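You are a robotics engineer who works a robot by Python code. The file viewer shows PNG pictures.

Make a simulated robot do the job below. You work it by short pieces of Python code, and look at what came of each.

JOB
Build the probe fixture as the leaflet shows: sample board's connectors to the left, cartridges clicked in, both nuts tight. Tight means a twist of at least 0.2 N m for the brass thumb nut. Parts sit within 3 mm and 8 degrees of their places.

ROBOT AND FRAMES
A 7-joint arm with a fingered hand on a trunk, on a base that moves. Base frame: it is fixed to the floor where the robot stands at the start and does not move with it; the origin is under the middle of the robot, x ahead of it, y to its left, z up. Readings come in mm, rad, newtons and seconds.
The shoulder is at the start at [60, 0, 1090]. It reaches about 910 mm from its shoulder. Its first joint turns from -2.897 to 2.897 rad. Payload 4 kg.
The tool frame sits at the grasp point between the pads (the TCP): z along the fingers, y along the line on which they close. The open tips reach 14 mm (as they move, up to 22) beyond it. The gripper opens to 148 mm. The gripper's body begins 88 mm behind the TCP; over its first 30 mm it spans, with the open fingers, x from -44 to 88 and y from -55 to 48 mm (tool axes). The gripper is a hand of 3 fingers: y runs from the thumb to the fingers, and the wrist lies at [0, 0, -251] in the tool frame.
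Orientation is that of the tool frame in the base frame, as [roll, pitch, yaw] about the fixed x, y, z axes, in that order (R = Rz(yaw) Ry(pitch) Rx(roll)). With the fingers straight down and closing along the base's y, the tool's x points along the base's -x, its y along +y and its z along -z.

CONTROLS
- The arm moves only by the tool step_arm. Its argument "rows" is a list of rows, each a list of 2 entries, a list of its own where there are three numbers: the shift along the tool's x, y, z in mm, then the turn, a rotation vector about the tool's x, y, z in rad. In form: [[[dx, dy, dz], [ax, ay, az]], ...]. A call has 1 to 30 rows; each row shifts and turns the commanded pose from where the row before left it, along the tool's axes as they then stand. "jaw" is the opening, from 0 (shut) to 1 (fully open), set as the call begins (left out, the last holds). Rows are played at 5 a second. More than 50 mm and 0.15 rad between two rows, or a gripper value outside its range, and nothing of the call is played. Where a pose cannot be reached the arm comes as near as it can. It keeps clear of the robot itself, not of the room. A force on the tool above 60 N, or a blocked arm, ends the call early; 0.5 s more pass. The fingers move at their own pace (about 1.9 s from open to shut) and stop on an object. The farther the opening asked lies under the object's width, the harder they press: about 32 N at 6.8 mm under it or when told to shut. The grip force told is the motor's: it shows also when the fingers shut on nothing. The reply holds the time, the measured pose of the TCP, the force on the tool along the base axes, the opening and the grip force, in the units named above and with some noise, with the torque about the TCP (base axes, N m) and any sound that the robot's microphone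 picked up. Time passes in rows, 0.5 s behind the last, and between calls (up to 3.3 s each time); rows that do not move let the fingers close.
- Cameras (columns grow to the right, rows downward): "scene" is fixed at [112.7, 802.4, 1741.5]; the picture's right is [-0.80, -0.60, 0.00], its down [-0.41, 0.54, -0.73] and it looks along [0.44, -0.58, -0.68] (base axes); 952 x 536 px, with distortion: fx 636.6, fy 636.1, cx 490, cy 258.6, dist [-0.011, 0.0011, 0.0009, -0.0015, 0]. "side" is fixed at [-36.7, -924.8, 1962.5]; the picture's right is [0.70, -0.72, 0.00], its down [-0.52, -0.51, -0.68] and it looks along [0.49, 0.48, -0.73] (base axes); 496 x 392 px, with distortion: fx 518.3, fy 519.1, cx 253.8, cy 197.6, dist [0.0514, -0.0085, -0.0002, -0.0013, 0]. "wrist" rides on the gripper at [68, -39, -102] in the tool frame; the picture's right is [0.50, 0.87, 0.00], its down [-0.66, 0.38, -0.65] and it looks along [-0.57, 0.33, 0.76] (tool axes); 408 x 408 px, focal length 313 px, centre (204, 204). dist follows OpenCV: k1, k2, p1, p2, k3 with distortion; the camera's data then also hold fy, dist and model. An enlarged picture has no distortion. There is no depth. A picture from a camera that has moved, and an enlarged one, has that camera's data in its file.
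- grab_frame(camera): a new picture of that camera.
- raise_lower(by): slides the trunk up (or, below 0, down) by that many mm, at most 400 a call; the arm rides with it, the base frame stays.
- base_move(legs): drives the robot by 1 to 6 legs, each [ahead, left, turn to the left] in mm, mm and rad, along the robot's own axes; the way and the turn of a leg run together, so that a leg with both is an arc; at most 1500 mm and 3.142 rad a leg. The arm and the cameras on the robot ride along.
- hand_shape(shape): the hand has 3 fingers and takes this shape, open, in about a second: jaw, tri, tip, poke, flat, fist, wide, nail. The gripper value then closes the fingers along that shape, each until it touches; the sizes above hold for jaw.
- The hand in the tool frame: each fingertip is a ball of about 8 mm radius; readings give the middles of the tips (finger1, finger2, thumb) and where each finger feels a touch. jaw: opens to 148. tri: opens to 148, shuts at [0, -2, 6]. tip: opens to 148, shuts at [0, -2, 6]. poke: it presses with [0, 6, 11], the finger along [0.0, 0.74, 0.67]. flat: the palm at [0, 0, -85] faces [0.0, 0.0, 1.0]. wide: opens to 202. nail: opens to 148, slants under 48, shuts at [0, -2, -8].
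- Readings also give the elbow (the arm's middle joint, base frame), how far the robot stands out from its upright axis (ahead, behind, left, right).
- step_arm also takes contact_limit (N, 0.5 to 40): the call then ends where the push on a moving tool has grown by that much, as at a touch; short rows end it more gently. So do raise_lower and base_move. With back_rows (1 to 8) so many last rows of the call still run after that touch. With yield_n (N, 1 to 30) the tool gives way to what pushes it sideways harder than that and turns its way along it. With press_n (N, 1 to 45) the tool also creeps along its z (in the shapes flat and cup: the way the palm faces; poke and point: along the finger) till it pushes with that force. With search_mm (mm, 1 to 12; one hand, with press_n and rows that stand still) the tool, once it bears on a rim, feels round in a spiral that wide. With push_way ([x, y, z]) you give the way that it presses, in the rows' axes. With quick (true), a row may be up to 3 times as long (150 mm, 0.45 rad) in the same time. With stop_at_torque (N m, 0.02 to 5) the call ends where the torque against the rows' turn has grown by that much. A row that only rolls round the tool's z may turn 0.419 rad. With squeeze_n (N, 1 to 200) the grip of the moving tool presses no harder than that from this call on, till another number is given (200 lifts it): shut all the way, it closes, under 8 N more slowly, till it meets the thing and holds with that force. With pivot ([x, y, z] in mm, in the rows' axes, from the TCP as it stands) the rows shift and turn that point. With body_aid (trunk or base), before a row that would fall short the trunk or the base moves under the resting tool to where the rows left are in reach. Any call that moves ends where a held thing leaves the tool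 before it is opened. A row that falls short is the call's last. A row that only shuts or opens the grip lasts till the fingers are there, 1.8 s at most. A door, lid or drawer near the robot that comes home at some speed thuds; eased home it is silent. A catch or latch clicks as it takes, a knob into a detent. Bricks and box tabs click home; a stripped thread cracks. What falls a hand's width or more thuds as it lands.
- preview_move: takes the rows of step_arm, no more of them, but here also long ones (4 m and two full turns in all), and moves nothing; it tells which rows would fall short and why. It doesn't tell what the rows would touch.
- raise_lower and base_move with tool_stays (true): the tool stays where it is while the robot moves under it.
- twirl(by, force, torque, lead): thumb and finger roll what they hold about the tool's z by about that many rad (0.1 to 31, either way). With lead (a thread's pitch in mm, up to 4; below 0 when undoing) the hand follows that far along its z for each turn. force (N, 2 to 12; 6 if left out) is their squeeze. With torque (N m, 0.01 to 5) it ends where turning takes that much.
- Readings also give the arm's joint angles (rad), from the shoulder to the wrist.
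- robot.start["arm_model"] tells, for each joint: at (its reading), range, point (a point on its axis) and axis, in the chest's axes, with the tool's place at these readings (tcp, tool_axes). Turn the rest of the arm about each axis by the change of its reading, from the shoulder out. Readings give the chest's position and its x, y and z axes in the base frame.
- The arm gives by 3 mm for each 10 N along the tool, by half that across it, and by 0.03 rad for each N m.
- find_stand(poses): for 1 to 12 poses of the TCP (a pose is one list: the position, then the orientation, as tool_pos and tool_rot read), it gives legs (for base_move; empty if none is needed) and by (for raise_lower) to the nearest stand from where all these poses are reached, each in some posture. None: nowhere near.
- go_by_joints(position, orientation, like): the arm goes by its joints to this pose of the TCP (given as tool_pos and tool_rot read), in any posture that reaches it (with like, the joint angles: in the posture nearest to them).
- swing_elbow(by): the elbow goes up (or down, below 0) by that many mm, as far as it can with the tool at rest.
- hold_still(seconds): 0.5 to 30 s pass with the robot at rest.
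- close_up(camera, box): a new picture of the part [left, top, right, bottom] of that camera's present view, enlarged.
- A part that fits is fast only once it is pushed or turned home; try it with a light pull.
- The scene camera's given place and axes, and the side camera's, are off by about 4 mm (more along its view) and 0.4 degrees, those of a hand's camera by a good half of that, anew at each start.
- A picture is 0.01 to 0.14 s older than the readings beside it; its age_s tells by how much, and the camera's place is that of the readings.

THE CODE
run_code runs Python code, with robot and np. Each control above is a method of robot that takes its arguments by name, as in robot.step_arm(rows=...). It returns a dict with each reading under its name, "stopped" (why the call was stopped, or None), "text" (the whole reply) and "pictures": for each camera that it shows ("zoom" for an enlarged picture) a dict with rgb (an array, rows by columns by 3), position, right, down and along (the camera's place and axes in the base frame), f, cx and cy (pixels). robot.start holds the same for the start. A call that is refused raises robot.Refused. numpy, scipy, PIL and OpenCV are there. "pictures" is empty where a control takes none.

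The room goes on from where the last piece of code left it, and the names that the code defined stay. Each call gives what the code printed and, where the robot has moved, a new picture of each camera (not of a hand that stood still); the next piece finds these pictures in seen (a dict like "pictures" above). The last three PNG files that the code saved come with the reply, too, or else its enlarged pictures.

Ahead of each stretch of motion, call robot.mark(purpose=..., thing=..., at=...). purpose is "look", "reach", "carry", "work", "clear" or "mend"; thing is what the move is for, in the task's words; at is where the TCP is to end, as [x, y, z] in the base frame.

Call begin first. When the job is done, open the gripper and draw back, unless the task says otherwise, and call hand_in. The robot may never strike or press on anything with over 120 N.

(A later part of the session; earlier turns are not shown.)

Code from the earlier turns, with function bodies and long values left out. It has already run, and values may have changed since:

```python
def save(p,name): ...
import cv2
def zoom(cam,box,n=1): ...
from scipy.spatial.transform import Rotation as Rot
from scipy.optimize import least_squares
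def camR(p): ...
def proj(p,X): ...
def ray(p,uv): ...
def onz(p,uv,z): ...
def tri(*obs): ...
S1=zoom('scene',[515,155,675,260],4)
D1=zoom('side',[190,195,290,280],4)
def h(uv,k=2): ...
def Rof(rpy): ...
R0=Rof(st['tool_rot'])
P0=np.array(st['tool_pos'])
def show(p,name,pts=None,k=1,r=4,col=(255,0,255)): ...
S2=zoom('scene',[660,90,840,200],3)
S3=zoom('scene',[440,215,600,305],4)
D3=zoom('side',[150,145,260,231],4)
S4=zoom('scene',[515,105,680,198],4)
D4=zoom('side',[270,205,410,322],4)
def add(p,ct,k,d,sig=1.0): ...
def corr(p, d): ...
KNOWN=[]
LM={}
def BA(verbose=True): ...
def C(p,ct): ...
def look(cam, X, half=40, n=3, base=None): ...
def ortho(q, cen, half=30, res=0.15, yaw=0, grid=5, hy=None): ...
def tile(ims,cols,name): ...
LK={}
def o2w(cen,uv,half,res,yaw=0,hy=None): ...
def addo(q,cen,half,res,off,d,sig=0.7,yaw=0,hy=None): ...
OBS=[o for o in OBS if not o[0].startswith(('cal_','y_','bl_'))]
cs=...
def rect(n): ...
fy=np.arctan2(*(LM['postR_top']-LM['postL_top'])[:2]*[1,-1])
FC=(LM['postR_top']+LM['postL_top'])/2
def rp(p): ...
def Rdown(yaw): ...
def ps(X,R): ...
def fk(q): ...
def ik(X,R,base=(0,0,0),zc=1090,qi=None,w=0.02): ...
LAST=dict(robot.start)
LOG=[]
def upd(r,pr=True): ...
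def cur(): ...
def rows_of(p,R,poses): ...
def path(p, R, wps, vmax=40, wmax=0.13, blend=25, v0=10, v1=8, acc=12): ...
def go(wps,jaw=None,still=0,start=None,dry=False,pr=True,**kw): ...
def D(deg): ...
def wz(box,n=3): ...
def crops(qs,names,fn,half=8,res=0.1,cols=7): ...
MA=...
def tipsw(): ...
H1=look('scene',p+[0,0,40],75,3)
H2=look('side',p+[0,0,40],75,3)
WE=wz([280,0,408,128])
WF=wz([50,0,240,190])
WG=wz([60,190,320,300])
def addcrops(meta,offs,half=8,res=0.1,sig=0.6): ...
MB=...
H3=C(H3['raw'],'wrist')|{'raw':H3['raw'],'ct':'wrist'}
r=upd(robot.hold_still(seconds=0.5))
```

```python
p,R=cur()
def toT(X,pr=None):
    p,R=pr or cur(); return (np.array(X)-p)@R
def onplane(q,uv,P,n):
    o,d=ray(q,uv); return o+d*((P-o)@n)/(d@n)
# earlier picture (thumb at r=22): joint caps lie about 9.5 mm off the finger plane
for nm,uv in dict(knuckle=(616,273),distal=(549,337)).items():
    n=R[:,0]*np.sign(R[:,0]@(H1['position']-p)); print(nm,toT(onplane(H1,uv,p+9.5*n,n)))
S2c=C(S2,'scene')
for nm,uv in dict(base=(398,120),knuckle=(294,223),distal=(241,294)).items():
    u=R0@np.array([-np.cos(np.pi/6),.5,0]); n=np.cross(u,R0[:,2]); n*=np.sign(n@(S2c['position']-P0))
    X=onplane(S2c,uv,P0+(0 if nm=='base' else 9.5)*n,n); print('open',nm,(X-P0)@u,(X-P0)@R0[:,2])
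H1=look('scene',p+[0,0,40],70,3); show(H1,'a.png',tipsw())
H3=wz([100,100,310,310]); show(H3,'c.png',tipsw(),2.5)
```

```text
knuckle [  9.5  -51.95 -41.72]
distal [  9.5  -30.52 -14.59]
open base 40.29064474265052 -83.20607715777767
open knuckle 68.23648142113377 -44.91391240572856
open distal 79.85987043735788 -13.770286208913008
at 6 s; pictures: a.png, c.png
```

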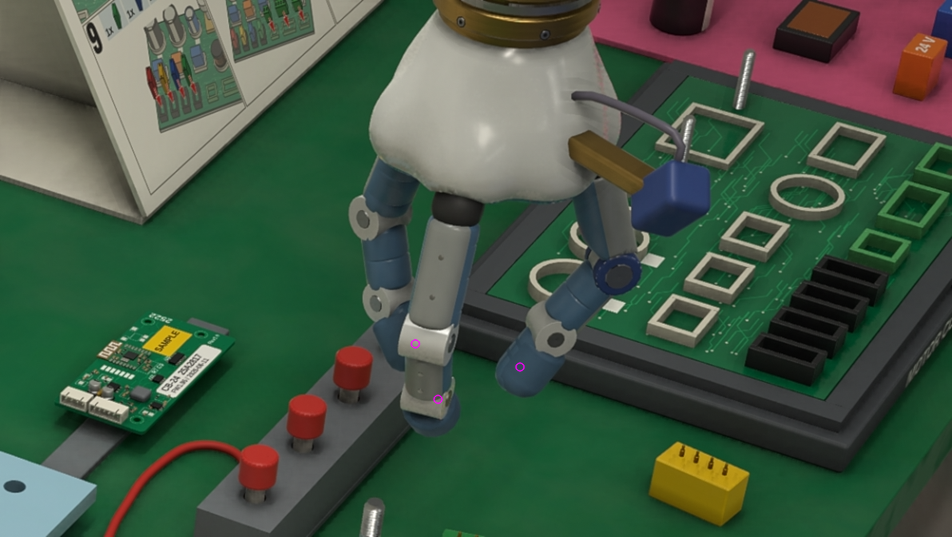

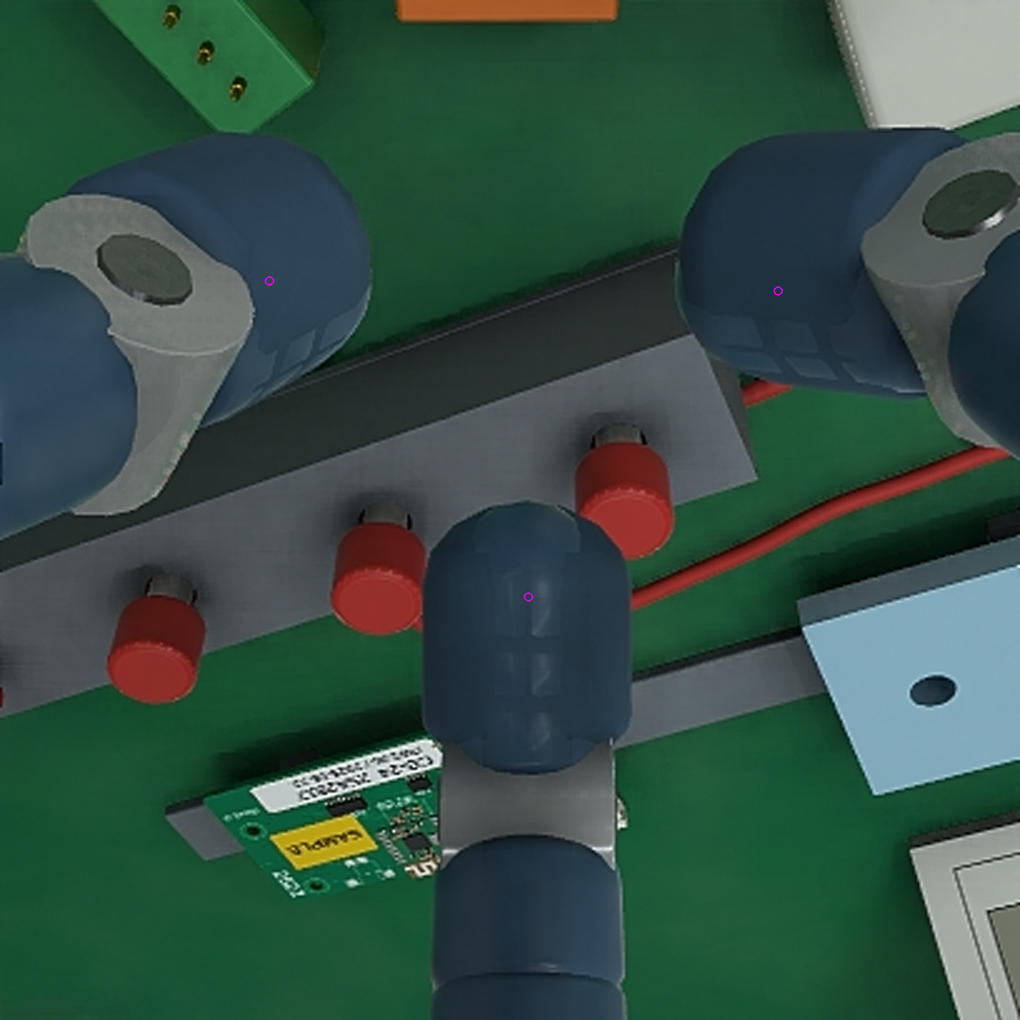

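```python
FANG=np.radians([30,150,-90])
def hand_spheres(rs):
    rs=np.broadcast_to(rs,3); out=[]
    for k,(a,r) in enumerate(zip(FANG,rs)):
        J=np.array([[39,-87],[46+.27*r,-41-.05*r],[12.2+.825*r,-14.2],[r,5.5]])
        for s in range(3):
            for t in np.linspace(0,1,9):
                q=J[s]*(1-t)+J[s+1]*t; out.append((q[0]*np.cos(a),q[0]*np.sin(a),q[1],9.5 if s<2 else 9.5-1.2*t,k))
    for z,r in [(-112,44),(-140,42),(-170,40),(-200,42),(-230,45),(-251,48)]: out.append((0,0,z,r if z<-120 else 27,3))
    for a in FANG: out.append((33*np.cos(a),33*np.sin(a),-104,20,3))
    for a in FANG+np.pi/3: out.append((24*np.cos(a),24*np.sin(a),-104,19,3))
    out.append((74,-42.5,-110,17,4)); out.append((52,-30,-112,8,4))
    return np.array(out)
WORLD={}
def wbox(n,c,size,yaw,ztop): WORLD[n]=('b',np.array([c[0],c[1],ztop-size[2]/2]),np.array(size)/2,yaw)
def wcyl(n,c,r,hh,ztop): WORLD[n]=('c',np.array([c[0],c[1],ztop-hh/2]),np.array([r,hh/2]),0)
def sdf(o,X):
    t,c,hs,yaw=o; d=(X-c)@Rot.from_euler('z',yaw).as_matrix()
    q=np.abs(d)-hs if t=='b' else np.stack([np.hypot(d[:,0],d[:,1]),np.abs(d[:,2])],1)-hs
    return np.linalg.norm(np.maximum(q,0),axis=1)+np.minimum(q.max(1),0)
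def clear(p,R,rs,lim=8,skip=()):
    s=hand_spheres(rs); X=np.array(p)+s[:,:3]@R.T; o={}
    for n,ob in WORLD.items():
        if n in skip: continue
        d=sdf(ob,X)-s[:,3]; i=d.argmin()
        if d[i]<lim: o[n]=(round(float(d[i]),1),['f1','f2','th','palm','cam'][int(s[i,4])])
    return o
def setfix():
    global FC,fy,EX,EY,ZF
    d=LM['postL_top']-LM['postR_top']; fy=np.arctan2(-d[0],d[1]); FC=(LM['postR_top']+LM['postL_top'])/2; ZF=LM['fr_FL'][2]-6; FC[2]=ZF
    EX=np.array([np.cos(fy),np.sin(fy),0]); EY=np.array([-np.sin(fy),np.cos(fy),0])
def FX(x,y,z=0): return FC+x*EX+y*EY+[0,0,z]
setfix(); print(FC,np.degrees(fy))
ZT=800.0
wbox('table',[800,-100],[600,1800,30],fy,ZT)
wbox('base',FX(-16,0),[134,230,29],fy,ZF); wbox('frame',FX(0,0),[52,104,6],fy,ZF+6)
wbox('sock1',FX(-64,30),[21,39,6],fy,ZF+6); wbox('sock2',FX(-64,-30),[21,39,6],fy,ZF+6)
wcyl('postL',FX(0,85),4,78,ZF+78); wcyl('postR',FX(0,-85),4,78,ZF+78)
for n in cs:
    c,a,b,ang=rect(n); wbox(n,c,[32,14,22] if n in('prog','cal') else [36,18,18],np.radians(ang),c[2])
wbox('holder',(LM['p1']+LM['p4'])/2,[30,170,28],fy,828)
for n in('p1','p2','p3','p4'): wcyl(n,LM[n],7,21,LM[n][2])
def U(deg): return np.array([np.cos(np.radians(deg)),np.sin(np.radians(deg)),0])
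c,_,_,ang=rect('prog'); G=c+6.2*U(ang)+[0,0,0.3]; GR=D(ang+90); print(G,ang+90,clear(G,GR,21.7))
go([(G+[0,0,60],GR),(G+[0,0,26],GR)],jaw=0.185,vmax=25)
H3=wz([110,70,300,260]); show(H3,'c.png',np.vstack([tipsw(),[LM[f'prog{i}'] for i in range(4)],[LM[f'grn{i}'] for i in range(4)]]),2.5)
```

```text
[ 617.02 -248.05  829.02] 3.567385807388364
[ 628.46 -409.49  822.4 ] -19.65081486682037 {'prog': (3.5, 'f1'), 'grn': (2.4, 'th')}
t 7.4 stop None pos [630.0, -410.9, 851.1] rot [3.139, -0.007, 2.802] F [0.5, -0.2, -0.3] T [0.01, 0.01, 0.03] w 27.4 g 0.0
    {'fingertips': [[18.5, 12.2, 5.6], [-18.9, 11.5, 5.9], [0.2, -21.6, 5.7]], 'joint angles': [-2.276, -0.665, -2.241, 2.231, -0.885, 0.667, -0.548], "joints allow a turn about the tool's z of": [3.665, -2.793]}
at 7 s; pictures: scene, wrist, side, c.png
```

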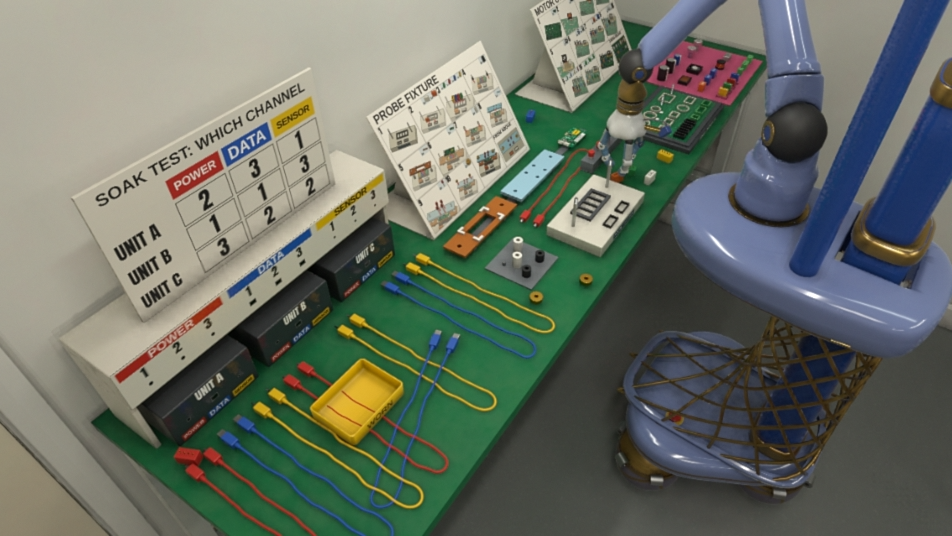

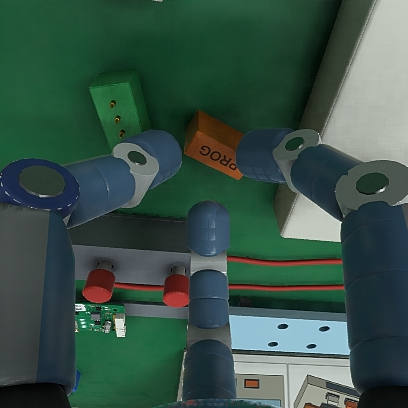

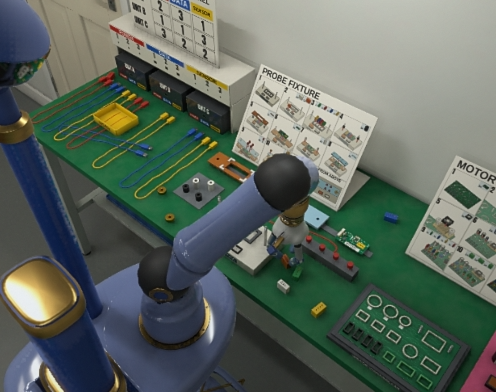

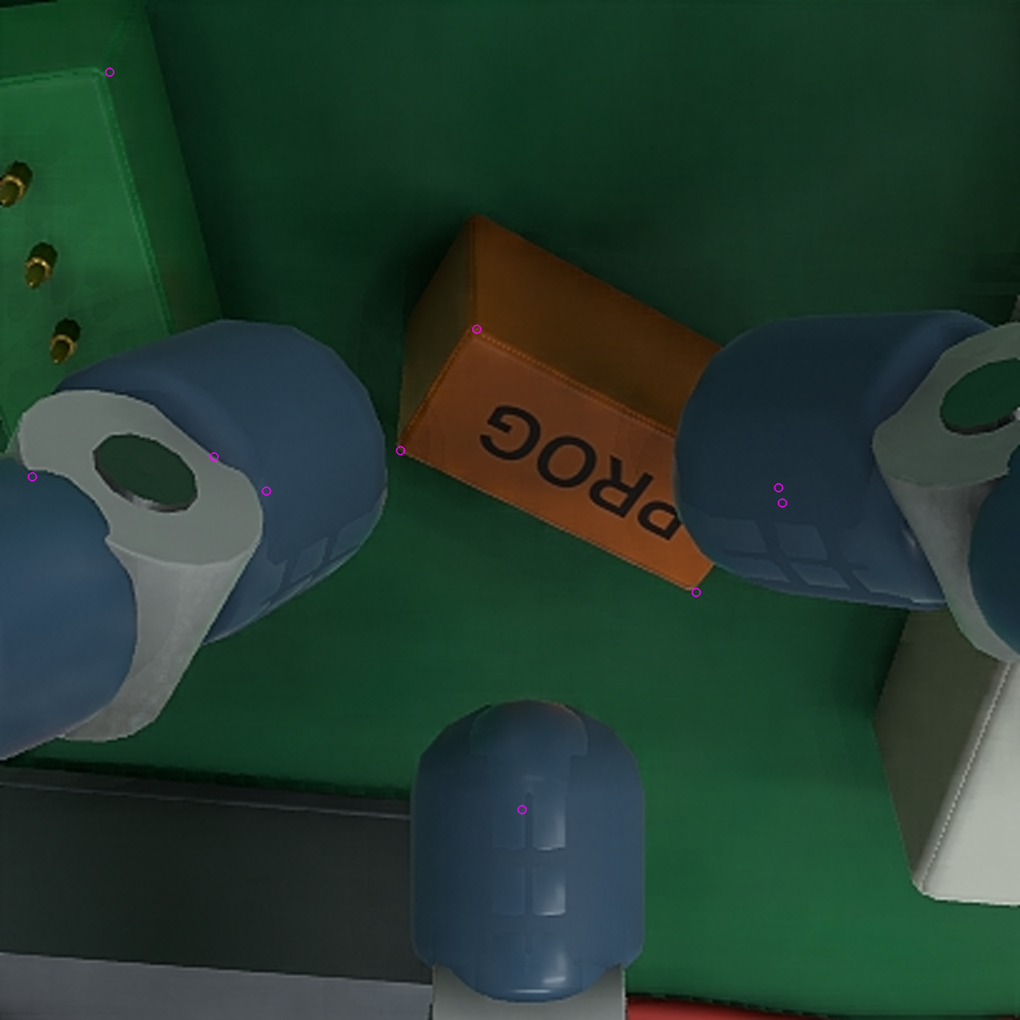

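```python
go([(G+[0,0,14],GR),(G,GR)],vmax=8,v0=6,v1=3,acc=3,still=1,contact_limit=6)
print(cur()[0]-G)
H3=wz([110,100,300,290]); show(H3,'c.png',np.vstack([tipsw(),[LM[f'prog{i}'] for i in range(4)],[LM[f'grn{i}'] for i in range(4)]]),2.5)
```

```text
t 8.9 stop None pos [629.0, -408.6, 819.8] rot [-3.141, 0.002, 2.794] F [-0.1, 0.2, -0.6] T [0.0, 0.03, 0.04] w 27.4 g 0.0
    {'fingertips': [[18.5, 12.2, 5.6], [-18.9, 11.5, 5.9], [0.2, -21.6, 5.7]], 'joint angles': [-2.272, -0.785, -2.231, 2.239, -1.1, 0.681, -0.363], "joints allow a turn about the tool's z of": [3.491, -2.793]}
[ 0.54  0.89 -2.6 ]
at 9 s; pictures: scene, wrist, side, c.png
```

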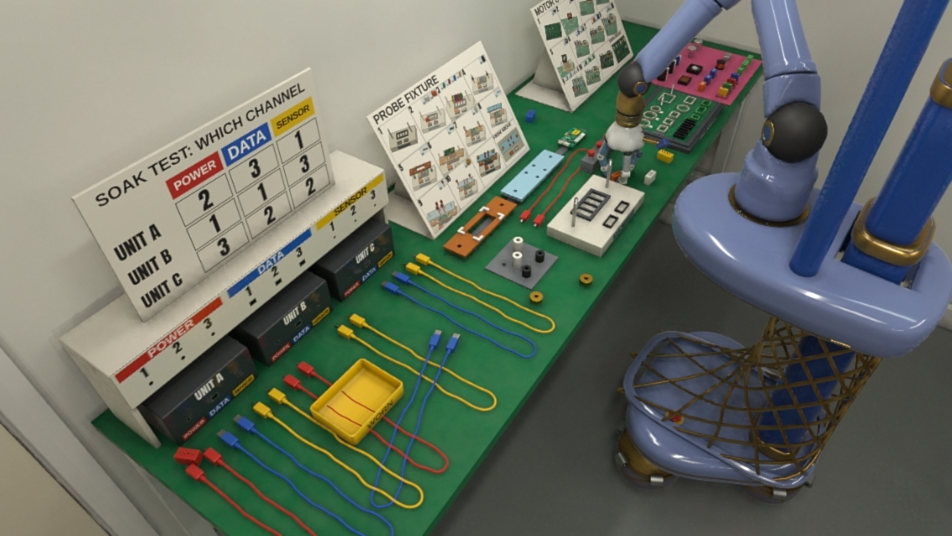

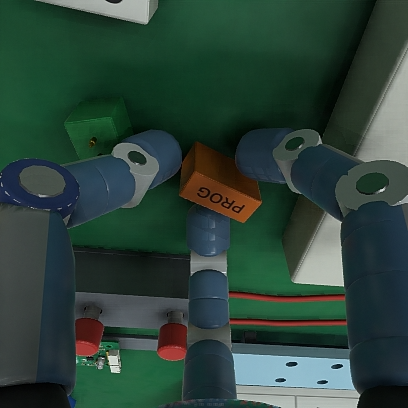

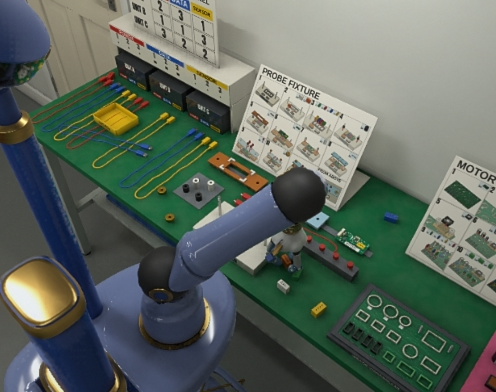

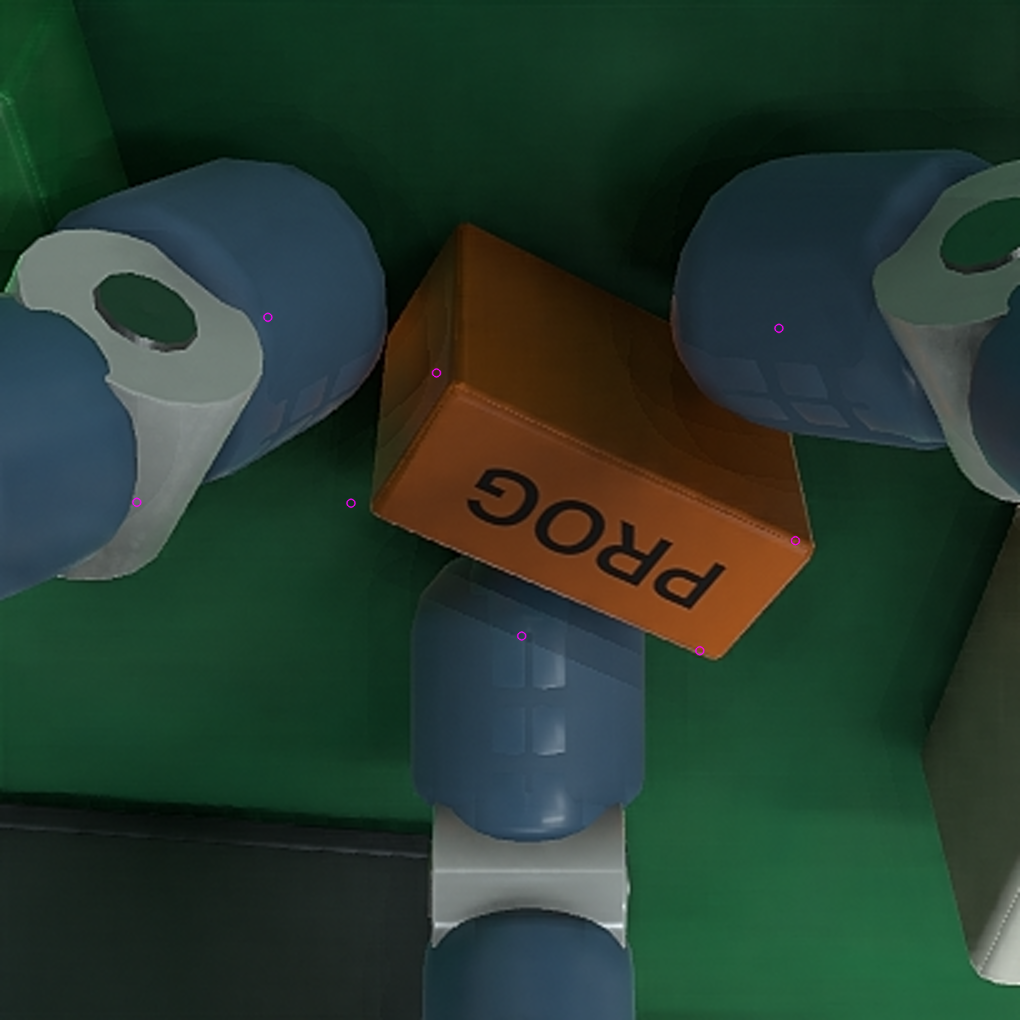

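```python
print(H3['age_s'])
r=upd(robot.hold_still(seconds=0.5))
H4=wz([110,100,300,290]); show(H4,'c.png',np.vstack([tipsw(),[LM[f'prog{i}'] for i in range(4)],[LM[f'grn{i}'] for i in range(4)]]),2.5)
H5=wz([0,0,408,408]); show(H5,'b.png',np.array([LM[n] for n in LM]),2.5); print(H4['age_s'])
```

```text
0.108
t 9.5 stop None pos [629.0, -408.6, 819.8] rot [-3.141, 0.002, 2.794] F [0.1, -0.6, 0.0] T [0.0, -0.02, 0.01] w 27.4 g 0.1
    {'mean force': [-0.25, 0.14, -0.19], 'fingertips': [[18.5, 12.2, 5.6], [-18.9, 11.5, 5.9], [0.2, -21.6, 5.7]], 'joint angles': [-2.272, -0.785, -2.231, 2.239, -1.1, 0.679, -0.363]}
0.118
at 9 s; pictures: scene, wrist, side, c.png, b.png
```

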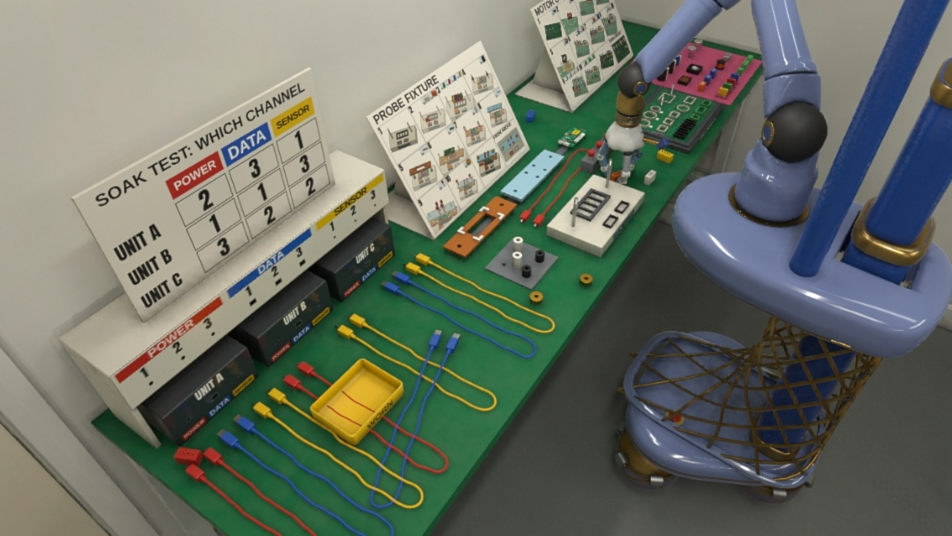

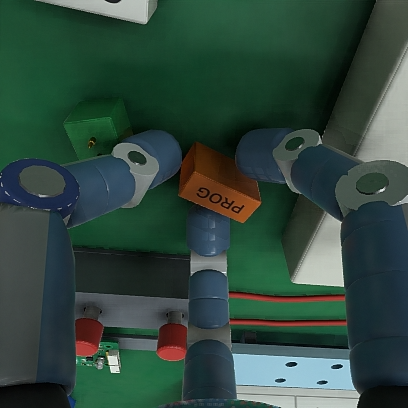

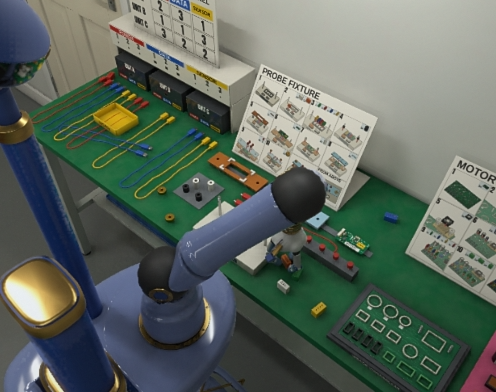

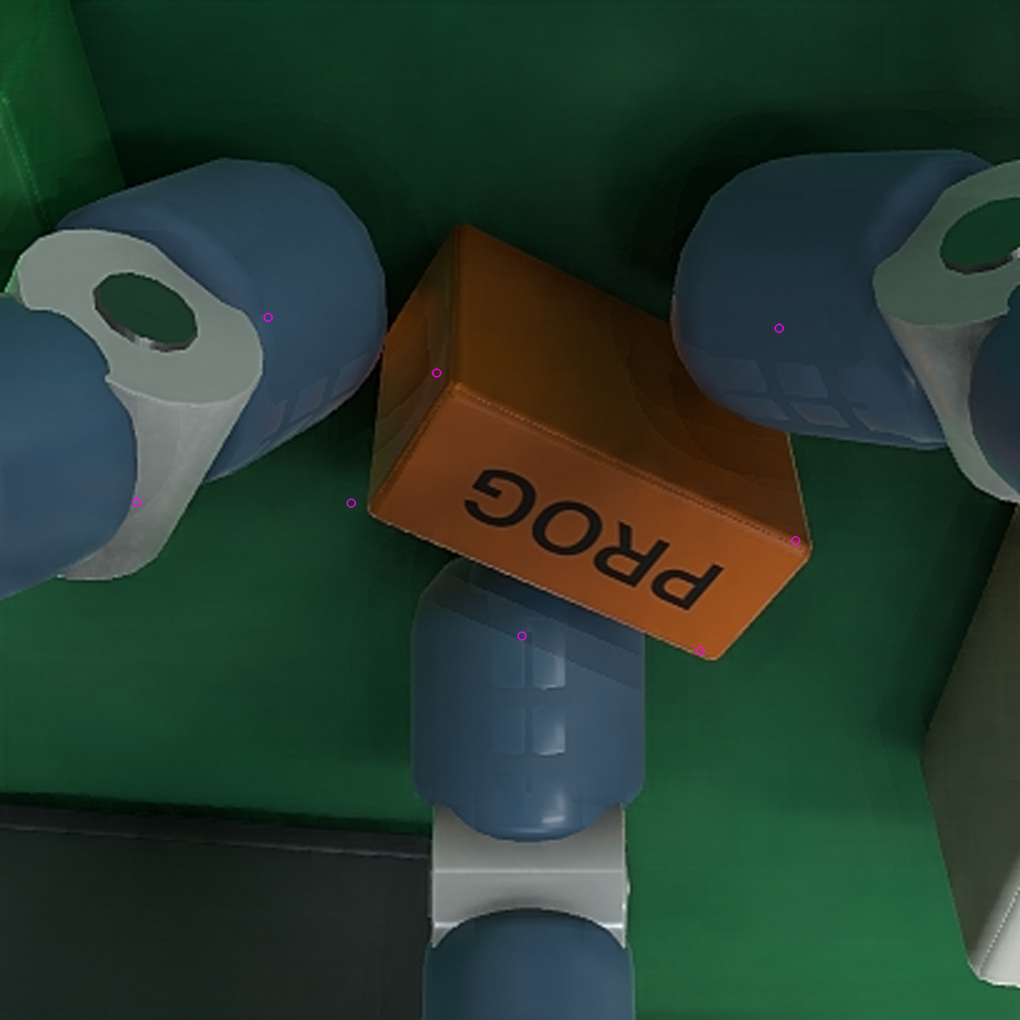

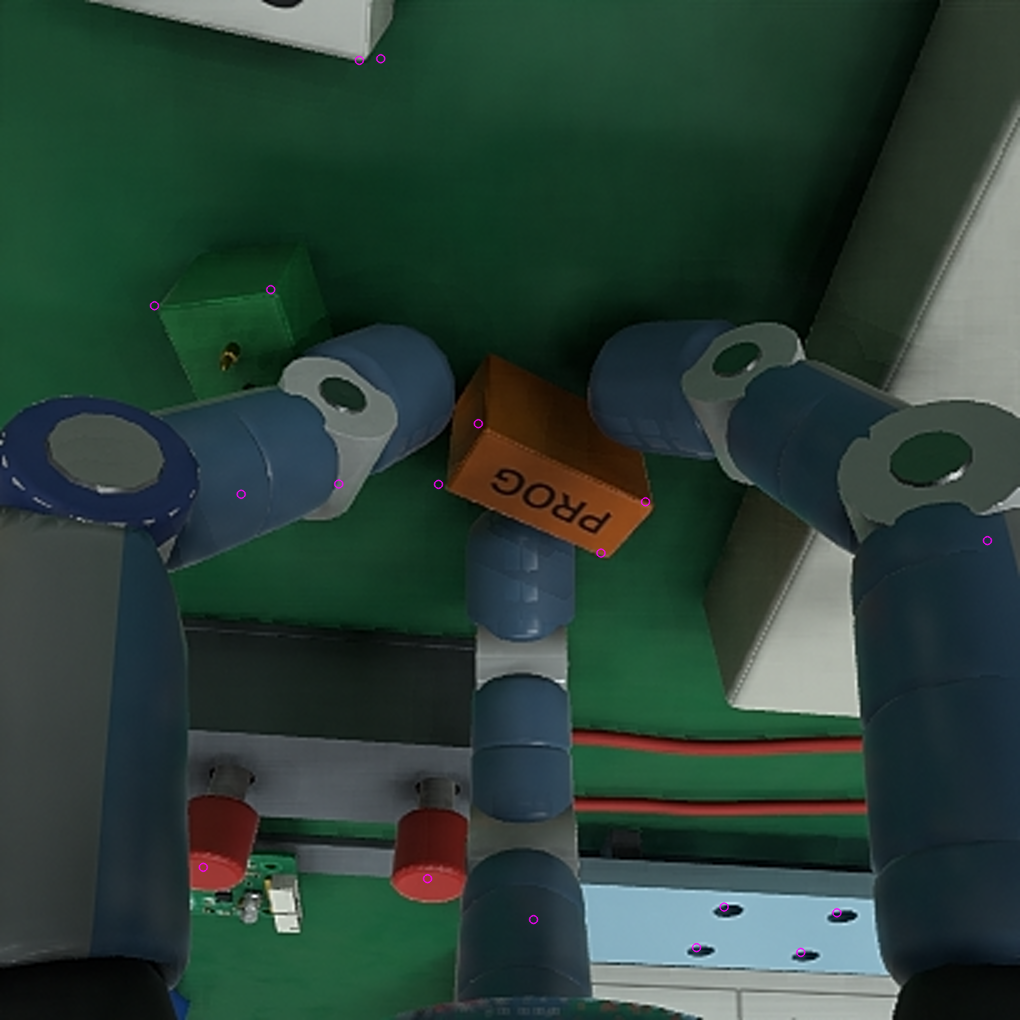

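```python
from scipy.ndimage import map_coordinates, gaussian_filter
def Rz(a): return Rot.from_euler('z',a).as_matrix()
class Obj:
    def __init__(s,p,R): s.p=np.array(p,float); s.R=np.array(R,float); s.boxes=[]; s.cyls=[]; s.segs=[]; s.circ=[]
    def box(s,c,size,edges=True,bev=0.0,which='all'):
        c=np.array(c,float); hs=np.array(size,float)/2; s.boxes.append((c,hs))
        if edges:
            e=hs-0.3*bev
            for ax in range(3):
                o=[i for i in range(3) if i!=ax]
                for a in(-1,1):
                    for b in(-1,1):
                        if which=='top' and (ax==2 or b<0): continue
                        if which=='nobottom' and ax!=2 and b<0: continue
                        A=c.copy(); A[o[0]]+=a*e[o[0]]; A[o[1]]+=b*e[o[1]]; B=A.copy(); A[ax]-=hs[ax]-bev-.5; B[ax]+=hs[ax]-bev-.5; s.segs.append((A,B))
        return s
    def rect(s,c,sx,sy):
        c=np.array(c,float); P=[c+[a*sx/2,b*sy/2,0] for a,b in[(-1,-1),(1,-1),(1,1),(-1,1)]]
        for i in range(4): d=(P[(i+1)%4]-P[i]); d=d/np.linalg.norm(d)*.7; s.segs.append((P[i]+d,P[(i+1)%4]-d))
        return s
    def cyl(s,c,r,z0,z1,top=True,bot=True,sil=True):
        s.cyls.append((np.array(c,float),r,z0,z1,sil))
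        if top: s.circ.append((np.array([c[0],c[1],z1]),r))
        if bot: s.circ.append((np.array([c[0],c[1],z0]),r))
        return s
    def hole(s,c,r): s.circ.append((np.array(c,float),r)); return s
    def samples(s,cam,step=1.5):
        o=(cam-s.p)@s.R; segs=list(s.segs); X=[];T=[]
        for c,r,z0,z1,sil in s.cyls:
            if not sil: continue
            d=o[:2]-c[:2]; L=np.linalg.norm(d); a0=np.arctan2(d[1],d[0]); da=np.arccos(min(r/L,1))
            for a in(a0-da,a0+da):
                e=c[:2]+r*np.array([np.cos(a),np.sin(a)]); segs.append((np.array([*e,z0+1]),np.array([*e,z1-1])))
        for A,B in segs:
            L=np.linalg.norm(B-A); n=max(2,min(int(L/step),40)); t=(np.arange(n)+.5)/n; X+=list(A+t[:,None]*(B-A)); T+=[(B-A)/L]*n
        for c,r in s.circ:
            n=max(16,int(2*np.pi*r/step)); a=np.arange(n)*2*np.pi/n
            X+=list(c+r*np.stack([np.cos(a),np.sin(a),0*a],1)); T+=list(np.stack([-np.sin(a),np.cos(a),0*a],1))
        if not X: return np.zeros((0,3)),np.zeros((0,3))
        return np.array(X)@s.R.T+s.p,np.array(T)@s.R.T
    def blocks(s,cam,X,grow=-0.35):
        o=(cam-s.p)@s.R; d=(X-s.p)@s.R-o; out=np.zeros(len(X),bool); d=np.where(np.abs(d)<1e-9,1e-9,d)
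        for c,hs in s.boxes:
            t1=(c-hs-grow-o)/d; t2=(c+hs+grow-o)/d; a=np.minimum(t1,t2).max(1); b=np.maximum(t1,t2).min(1); out|=(a<b)&(a<1)&(b>0)
        for c,r,z0,z1,_ in s.cyls:
            oo=o[:2]-c[:2]; A=(d[:,:2]**2).sum(1); B=d[:,:2]@oo; Cc=oo@oo-(r+grow)**2; Dd=B*B-A*Cc; sq=np.sqrt(np.maximum(Dd,0))
            t1=(z0-grow-o[2])/d[:,2]; t2=(z1+grow-o[2])/d[:,2]; a=np.maximum((-B-sq)/A,np.minimum(t1,t2)); b=np.minimum((-B+sq)/A,np.maximum(t1,t2)); out|=(Dd>0)&(a<b)&(a<1)&(b>0)
        return out
    def moved(s,p,R):
        import copy; o=copy.copy(s); o.p=np.array(p,float); o.R=np.array(R,float); return o
def radii(): return np.hypot(*np.array(LAST['fingertips'])[:,:2].T)
def handblocks(cam,X,pr,rs,wrist):
    s=hand_spheres(rs); s=s[s[:,4]<4] if wrist else s
    if wrist: s=s[s[:,4]<3]
    Cc=pr[0]+s[:,:3]@pr[1].T; d=X-cam; L=np.linalg.norm(d,axis=1); u=d/L[:,None]
    t=np.clip(u@(Cc-cam).T,0,L[:,None]); dist=np.linalg.norm(cam+t[:,:,None]*u[:,None,:]-Cc[None],axis=2)
    return (dist<s[:,3]+2.2).any(1)
def vis(q,o,others,hand=True):
    cam=np.array(q['position']); X,T=o.samples(cam)
    if not len(X): return X,T
    c=(X-cam)@q['along']; uv=proj(q,X); H,W=q['rgb'].shape[:2]
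    m=(c>20)&(uv[:,0]>4)&(uv[:,0]<W-4)&(uv[:,1]>4)&(uv[:,1]<H-4); X,T=X[m],T[m]
    if not len(X): return X,T
    m=~o.blocks(cam,X)
    for b in others:
        if b is not o: m&=~b.blocks(cam,X,0.6 if not getattr(b,'support',0) else -0.35)
    if hand and 'pr' in q: m&=~handblocks(cam,X,q['pr'],q['rs'],q['ct']=='wrist')
    return X[m],T[m]
def fit(qs,objs,others=(),st=(2,2,2),sr=(.005,.005,.005),cen=None,wins=(2.5,1.2,.6,.4),draw=None,k=2.5,thr=4.0,quiet=False):
    cen=np.array(cen if cen is not None else objs[0].p,float); x=np.zeros(6); sg=np.array(list(st)+list(sr),float)
    allo=list(objs)+[o for o in others if all(o is not b for b in objs)]
    data=[]
    for q in qs:
        XT=[vis(q,o,allo) for o in objs]; X=np.vstack([a for a,b in XT]); T=np.vstack([b for a,b in XT])
        im=gaussian_filter(np.sqrt(np.asarray(q['rgb'],float))*16,(.7,.7,0)); data.append((q,X,T,im))
    def tf(x,X): return (X-cen)@Rot.from_rotvec(x[3:]).as_matrix().T+cen+x[:3]
    for win in wins:
        M=[]
        for q,X,T,im in data:
            if not len(X): M.append(None); continue
            Xw=tf(x,X); uv=proj(q,Xw); t=proj(q,Xw+.2*T)-uv; t/=np.linalg.norm(t,axis=1)[:,None]+1e-9; n=np.stack([-t[:,1],t[:,0]],1)
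            ppm=q['f']/((Xw-q['position'])@q['along']); Wp=np.maximum(win*ppm,1.5); s=np.linspace(-1,1,41)[None]*Wp[:,None]
            def prof(ds):
                o=0
                for a in(-1.5,0,1.5):
                    P=uv[:,None,:]+(s+ds)[:,:,None]*n[:,None,:]+a*t[:,None,:]-.5
                    o=o+np.stack([map_coordinates(im[:,:,c],[P[:,:,1],P[:,:,0]],order=1,mode='nearest') for c in range(3)],2)
                return o/3
            g=np.linalg.norm(prof(.6)-prof(-.6),axis=2)/1.2
            pk=np.zeros_like(g,bool); pk[:,1:-1]=(g[:,1:-1]>=g[:,:-2])&(g[:,1:-1]>g[:,2:])
            sc_=np.where(pk,np.sqrt(g)*np.exp(-.5*(s/Wp[:,None]/.8)**2),0); i=sc_.argmax(1); ar=np.arange(len(i)); ok=(g[ar,i]>thr)&pk[ar,i]
            M.append((uv+s[ar,i][:,None]*n,n,ok,np.maximum(.6,.08*ppm),np.minimum(1,g[ar,i]/15)**.5))
        def res(y):
            r=[y]
            for (q,X,T,im),m in zip(data,M):
                if m is None: continue
                e,n,ok,sig,w=m; d=((proj(q,tf(y*sg,X))-e)*n).sum(1)/sig; c=max(1.5,win*3)
                r.append((np.sign(d)*c*np.sqrt(np.log1p((d/c)**2))*w*.5)[ok])
            return np.concatenate(r)
        sol=least_squares(res,x/sg); x=sol.x*sg
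    sd=np.sqrt(np.diag(np.linalg.inv(sol.jac.T@sol.jac)))*sg
    nok=[(int(m[2].sum()),len(m[2])) for m in M if m is not None]
    if not quiet: print(' fit dt',x[:3],'dr(deg)',np.degrees(x[3:]),'sd',sd[:3],np.degrees(sd[3:]),nok)
    if draw is not None:
        for (q,X,T,im),m in zip(data,M):
            if m is not None: draw.setdefault(id(q),[q,[]])[1].append((proj(q,tf(x,X)),m[2]))
    Rd=Rot.from_rotvec(x[3:]).as_matrix()
    return Rd,cen+x[:3]-Rd@cen
def drawn(draw,name,size=620,cols=2):
    ims=[]
    for q,L in draw.values():
        k=size/q['rgb'].shape[0]; im=cv2.resize(np.asarray(q['rgb']),None,fx=k,fy=k,interpolation=cv2.INTER_CUBIC)
        im=(255*(im/255.)**.75).astype('uint8')
        for uv,ok in L:
            for u,o in zip(uv,ok): cv2.circle(im,(int(u[0]*k*16-8),int(u[1]*k*16-8)),14,(255,0,255) if o else (0,255,255),-1,cv2.LINE_AA,4)
        if im.shape[1]>size: c0=(im.shape[1]-size)//2; im=im[:,c0:c0+size]
        ims.append(im)
    tile(ims,min(cols,len(ims)),name)
def rc(q): return C(q['raw'],q['ct'])|{'raw':q['raw'],'ct':q['ct']}
tile([ortho(rc({'raw':P_,'ct':c_}),FX(-16,0),75,0.25,fy,hy=125) for P_,c_ in((S1,'scene'),(D1,'side'))],1,'a.png')
```

```text
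at 9 s; pictures: a.png
```

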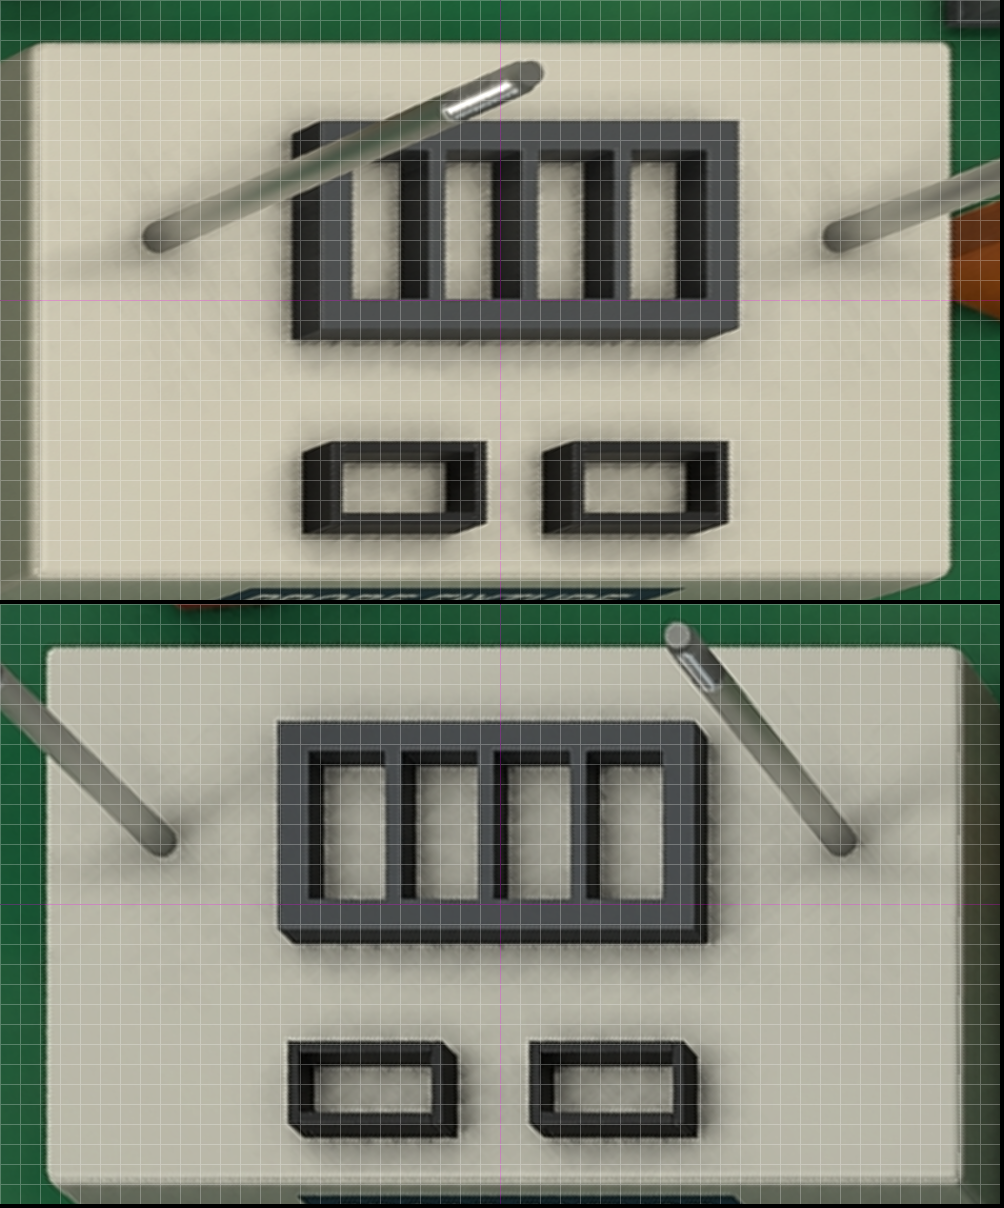

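```python
M={}
def mkfix():
    o=Obj(FC,Rz(fy))
    for sx in(-1,1): o.box([sx*22.15,0,3],[7.3,104,6],False); o.box([0,sx*48,3],[51.6,8,6],False)
    for y in(-23,0,23): o.box([0,y,3],[37,4,6],False)
    o.rect([0,0,6],51.6,104); o.rect([0,0,0],51.6,104)
    for y in(34.5,11.5,-11.5,-34.5): o.rect([0,y,6],37,19); o.rect([0,y,0],37,19)
    for y in(30,-30):
        for s_ in(-1,1): o.box([-64+s_*8.9,y,3],[2.8,38.6,6],False); o.box([-64,y+s_*17.9,3],[20.6,2.8,6],False)
        o.rect([-64,y,6],20.6,38.6); o.rect([-64,y,0],20.6,38.6); o.rect([-64,y,0],15,33)
    for y in(85,-85): o.cyl([0,y],4,0,64,top=False); o.cyl([0,y],3.9,64,76,False,False,False); o.hole([0,y,77.8],3)
    return o
M['fix']=mkfix()
M['base']=Obj(FC,Rz(fy)).box([-18.5,0,-14.5],[135,230,29],edges=False); M['base'].support=1
for n in cs:
    c,a,b,ang=rect(n)
    sz=[32,14,22] if n in('prog','cal') else [35.6,17.6,18]
    M[n]=Obj(c,Rz(np.radians(ang))).box([0,0,-sz[2]/2],sz,bev=.5,which='nobottom')
o=Obj((LM['hL']+LM['hR'])/2,Rz(fy)).box([0,0,-4],[58,210,8])
for y in(85,-85): o.hole([0,y,0],4.8)
for x in(16,-16):
    for y in(8,-28): o.hole([x,y,0],4.6)
M['bp']=o
o=Obj((LM['oL']+LM['oR'])/2,Rz(fy)).box([0,0,-3],[58,210,6]).rect([0,0,0],30,80)
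for y in(85,-85): o.hole([0,y,0],4.8)
for sx in(-1,1):
    for sy in(-1,1): o.box([sx*26.3,sy*40,2.5],[5.5,12,5],which='top'); o.box([sx*20.5,sy*49,2.5],[17,6,5],which='top')
M['op']=o
for n in('p1','p2','p3','p4'): M[n]=Obj(LM[n],np.eye(3)).cyl([0,0],8,-14,-.6,top=False,bot=False).hole([0,0,-.4],7.6)
for n in('w1','w2','b1','b2'): M[n]=Obj(LM[n],np.eye(3)).cyl([0,0],10,-30 if n[0]=='w' else -20,0).hole([0,0,0],4.6)
for n in('n1','n2'): M[n]=Obj(LM[n],np.eye(3)).cyl([0,0],13.7,-11,-.5,False,False,False).hole([0,0,0],4.5)
def mk(P_,c_): return rc({'raw':P_,'ct':c_})
def refit(n,qs,draw=None,**kw):
    kw.setdefault('sr',(1e-5,1e-5,.02 if n[0] not in 'wnb' and n not in('p1','p2','p3','p4') or n in('blu','bp') else 1e-5))
    print(n,end=''); Rd,t=fit(qs,[M[n]],[o for k_,o in M.items() if k_!=n],draw=draw,**kw); M[n]=M[n].moved(Rd@M[n].p+t,Rd@M[n].R)
dr={}; Q=[rc(q) for q in LK['fix']]
refit('fix',Q+[mk(S1,'scene'),mk(D1,'side')],dr,wins=(1,.6,.4))
for n in cs: refit(n,[rc(q) for q in LK[n]],dr if n=='grn' else None,wins=(1,.6,.4))
for n in('op','bp'): refit(n,[rc(q) for q in LK[n]],None,wins=(1,.6,.4))
Q3=[mk(S3,'scene'),mk(D3,'side')]; Q4=[mk(S4,'scene'),mk(D4,'side')]; dr2={}
for n in('w1','w2','b1','b2','n1','n2'): refit(n,Q3,dr2,wins=(1,.6,.4))
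for n in('p1','p2','p3','p4'): refit(n,Q4,dr2,wins=(1,.6,.4))
drawn(dr,'a.png',420,3); drawn(dr2,'b.png',600)
for n,o in M.items(): print(n,o.p,np.degrees(rp(o.R))[2].round(2))
```

```text
fix fit dt [-0.18 -0.04  0.17] dr(deg) [-0.   -0.    0.02] sd [0.02 0.02 0.02] [0.   0.   0.01] [(1031, 1041), (1083, 1084), (1049, 1057), (1094, 1095)]
prog fit dt [0.02 0.03 0.11] dr(deg) [-0.   -0.    0.08] sd [0.07 0.09 0.11] [0.  0.  0.3] [(86, 86), (95, 95)]
cal fit dt [0.   0.01 0.08] dr(deg) [-0.   -0.    0.32] sd [0.06 0.09 0.13] [0.   0.   0.26] [(95, 95), (95, 95)]
grn fit dt [ 0.04  0.2  -0.07] dr(deg) [-0.   -0.   -0.12] sd [0.09 0.07 0.11] [0.   0.   0.32] [(80, 88), (93, 94)]
yel fit dt [-0.19  0.13  0.32] dr(deg) [-0.   -0.    0.02] sd [0.09 0.07 0.12] [0.   0.   0.32] [(93, 94), (94, 94)]
blu fit dt [-0.28  0.44  0.2 ] dr(deg) [-0.   -0.    0.04] sd [0.11 0.08 0.17] [0.   0.   0.33] [(89, 94), (93, 96)]
red fit dt [-0.04  0.01  0.24] dr(deg) [ 0.   -0.    0.77] sd [0.11 0.05 0.13] [0.   0.   0.27] [(82, 94), (92, 94)]
op fit dt [ 0.04  0.14 -0.08] dr(deg) [-0.    0.    0.03] sd [0.04 0.03 0.04] [0.   0.   0.03] [(572, 577), (575, 577)]
bp fit dt [-0.03  0.02  0.03] dr(deg) [-0.   -0.    0.02] sd [0.05 0.04 0.05] [0.   0.   0.03] [(362, 362), (361, 362)]
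w1 fit dt [-0.05 -0.02 -0.09] dr(deg) [ 0. -0. -0.] sd [0.08 0.09 0.11] [0. 0. 0.] [(87, 109), (106, 120)]
w2 fit dt [-0.01 -0.02 -0.16] dr(deg) [-0.  0. -0.] sd [0.07 0.08 0.1 ] [0. 0. 0.] [(106, 120), (116, 120)]
b1 fit dt [-0.1   0.05 -0.07] dr(deg) [-0. -0.  0.] sd [0.07 0.09 0.11] [0. 0. 0.] [(107, 108), (106, 108)]
b2 fit dt [-0.11  0.05 -0.06] dr(deg) [-0. -0. -0.] sd [0.07 0.09 0.11] [0. 0. 0.] [(107, 107), (108, 108)]
n1 fit dt [-0.08 -0.1  -0.33] dr(deg) [0. 0. 0.] sd [0.21 0.24 0.28] [0. 0. 0.] [(17, 18), (18, 18)]
n2 fit dt [-0.04 -0.03 -0.39] dr(deg) [0. 0. 0.] sd [0.24 0.25 0.31] [0. 0. 0.] [(18, 18), (18, 18)]
p1 fit dt [-0.1  -0.36  0.28] dr(deg) [-0. -0.  0.] sd [0.15 0.18 0.19] [0. 0. 0.] [(43, 45), (44, 45)]
p2 fit dt [-0.2  -0.44  0.28] dr(deg) [-0. -0. -0.] sd [0.14 0.18 0.19] [0. 0. 0.] [(44, 45), (45, 45)]
p3 fit dt [-0.03 -0.49  0.26] dr(deg) [-0. -0. -0.] sd [0.15 0.17 0.19] [0. 0. 0.] [(43, 45), (45, 45)]
p4 fit dt [-0.04 -0.71  0.59] dr(deg) [-0. -0. -0.] sd [0.15 0.18 0.21] [0. 0. 0.] [(41, 45), (45, 45)]
fix [ 616.84 -248.08  829.18] 3.58
base [ 617.02 -248.05  829.02] 3.57
prog [ 630.56 -403.63  822.22] -109.58
cal [ 565.17 -452.13  822.2 ] -91.2
grn [ 623.86 -450.77  817.68] -162.85
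yel [ 577.08 -561.66  818.07] 174.49
blu [ 964.36 -517.2   817.96] -70.53
red [817.61 672.88 817.98] -151.21
bp [ 799.73 -286.74  818.54] 3.59
op [785.2  -57.16 816.5 ] 3.6
p1 [ 712.64 -412.39  849.75] 0.0
p2 [ 715.45 -457.26  849.75] -0.0
p3 [ 718.25 -502.2   849.71] -0.0
p4 [ 720.8  -547.18  850.09] -0.0
w1 [679.58 -48.83 832.54] -0.0
w2 [653.74  -9.19 832.49] -0.0
b1 [624.66 -52.23 822.52] 0.0
b2 [621.2    2.67 822.48] -0.0
n1 [511.06 -53.11 814.46] 0.0
n2 [564.82  50.26 814.39] 0.0
at 9 s; pictures: a.png, b.png
```

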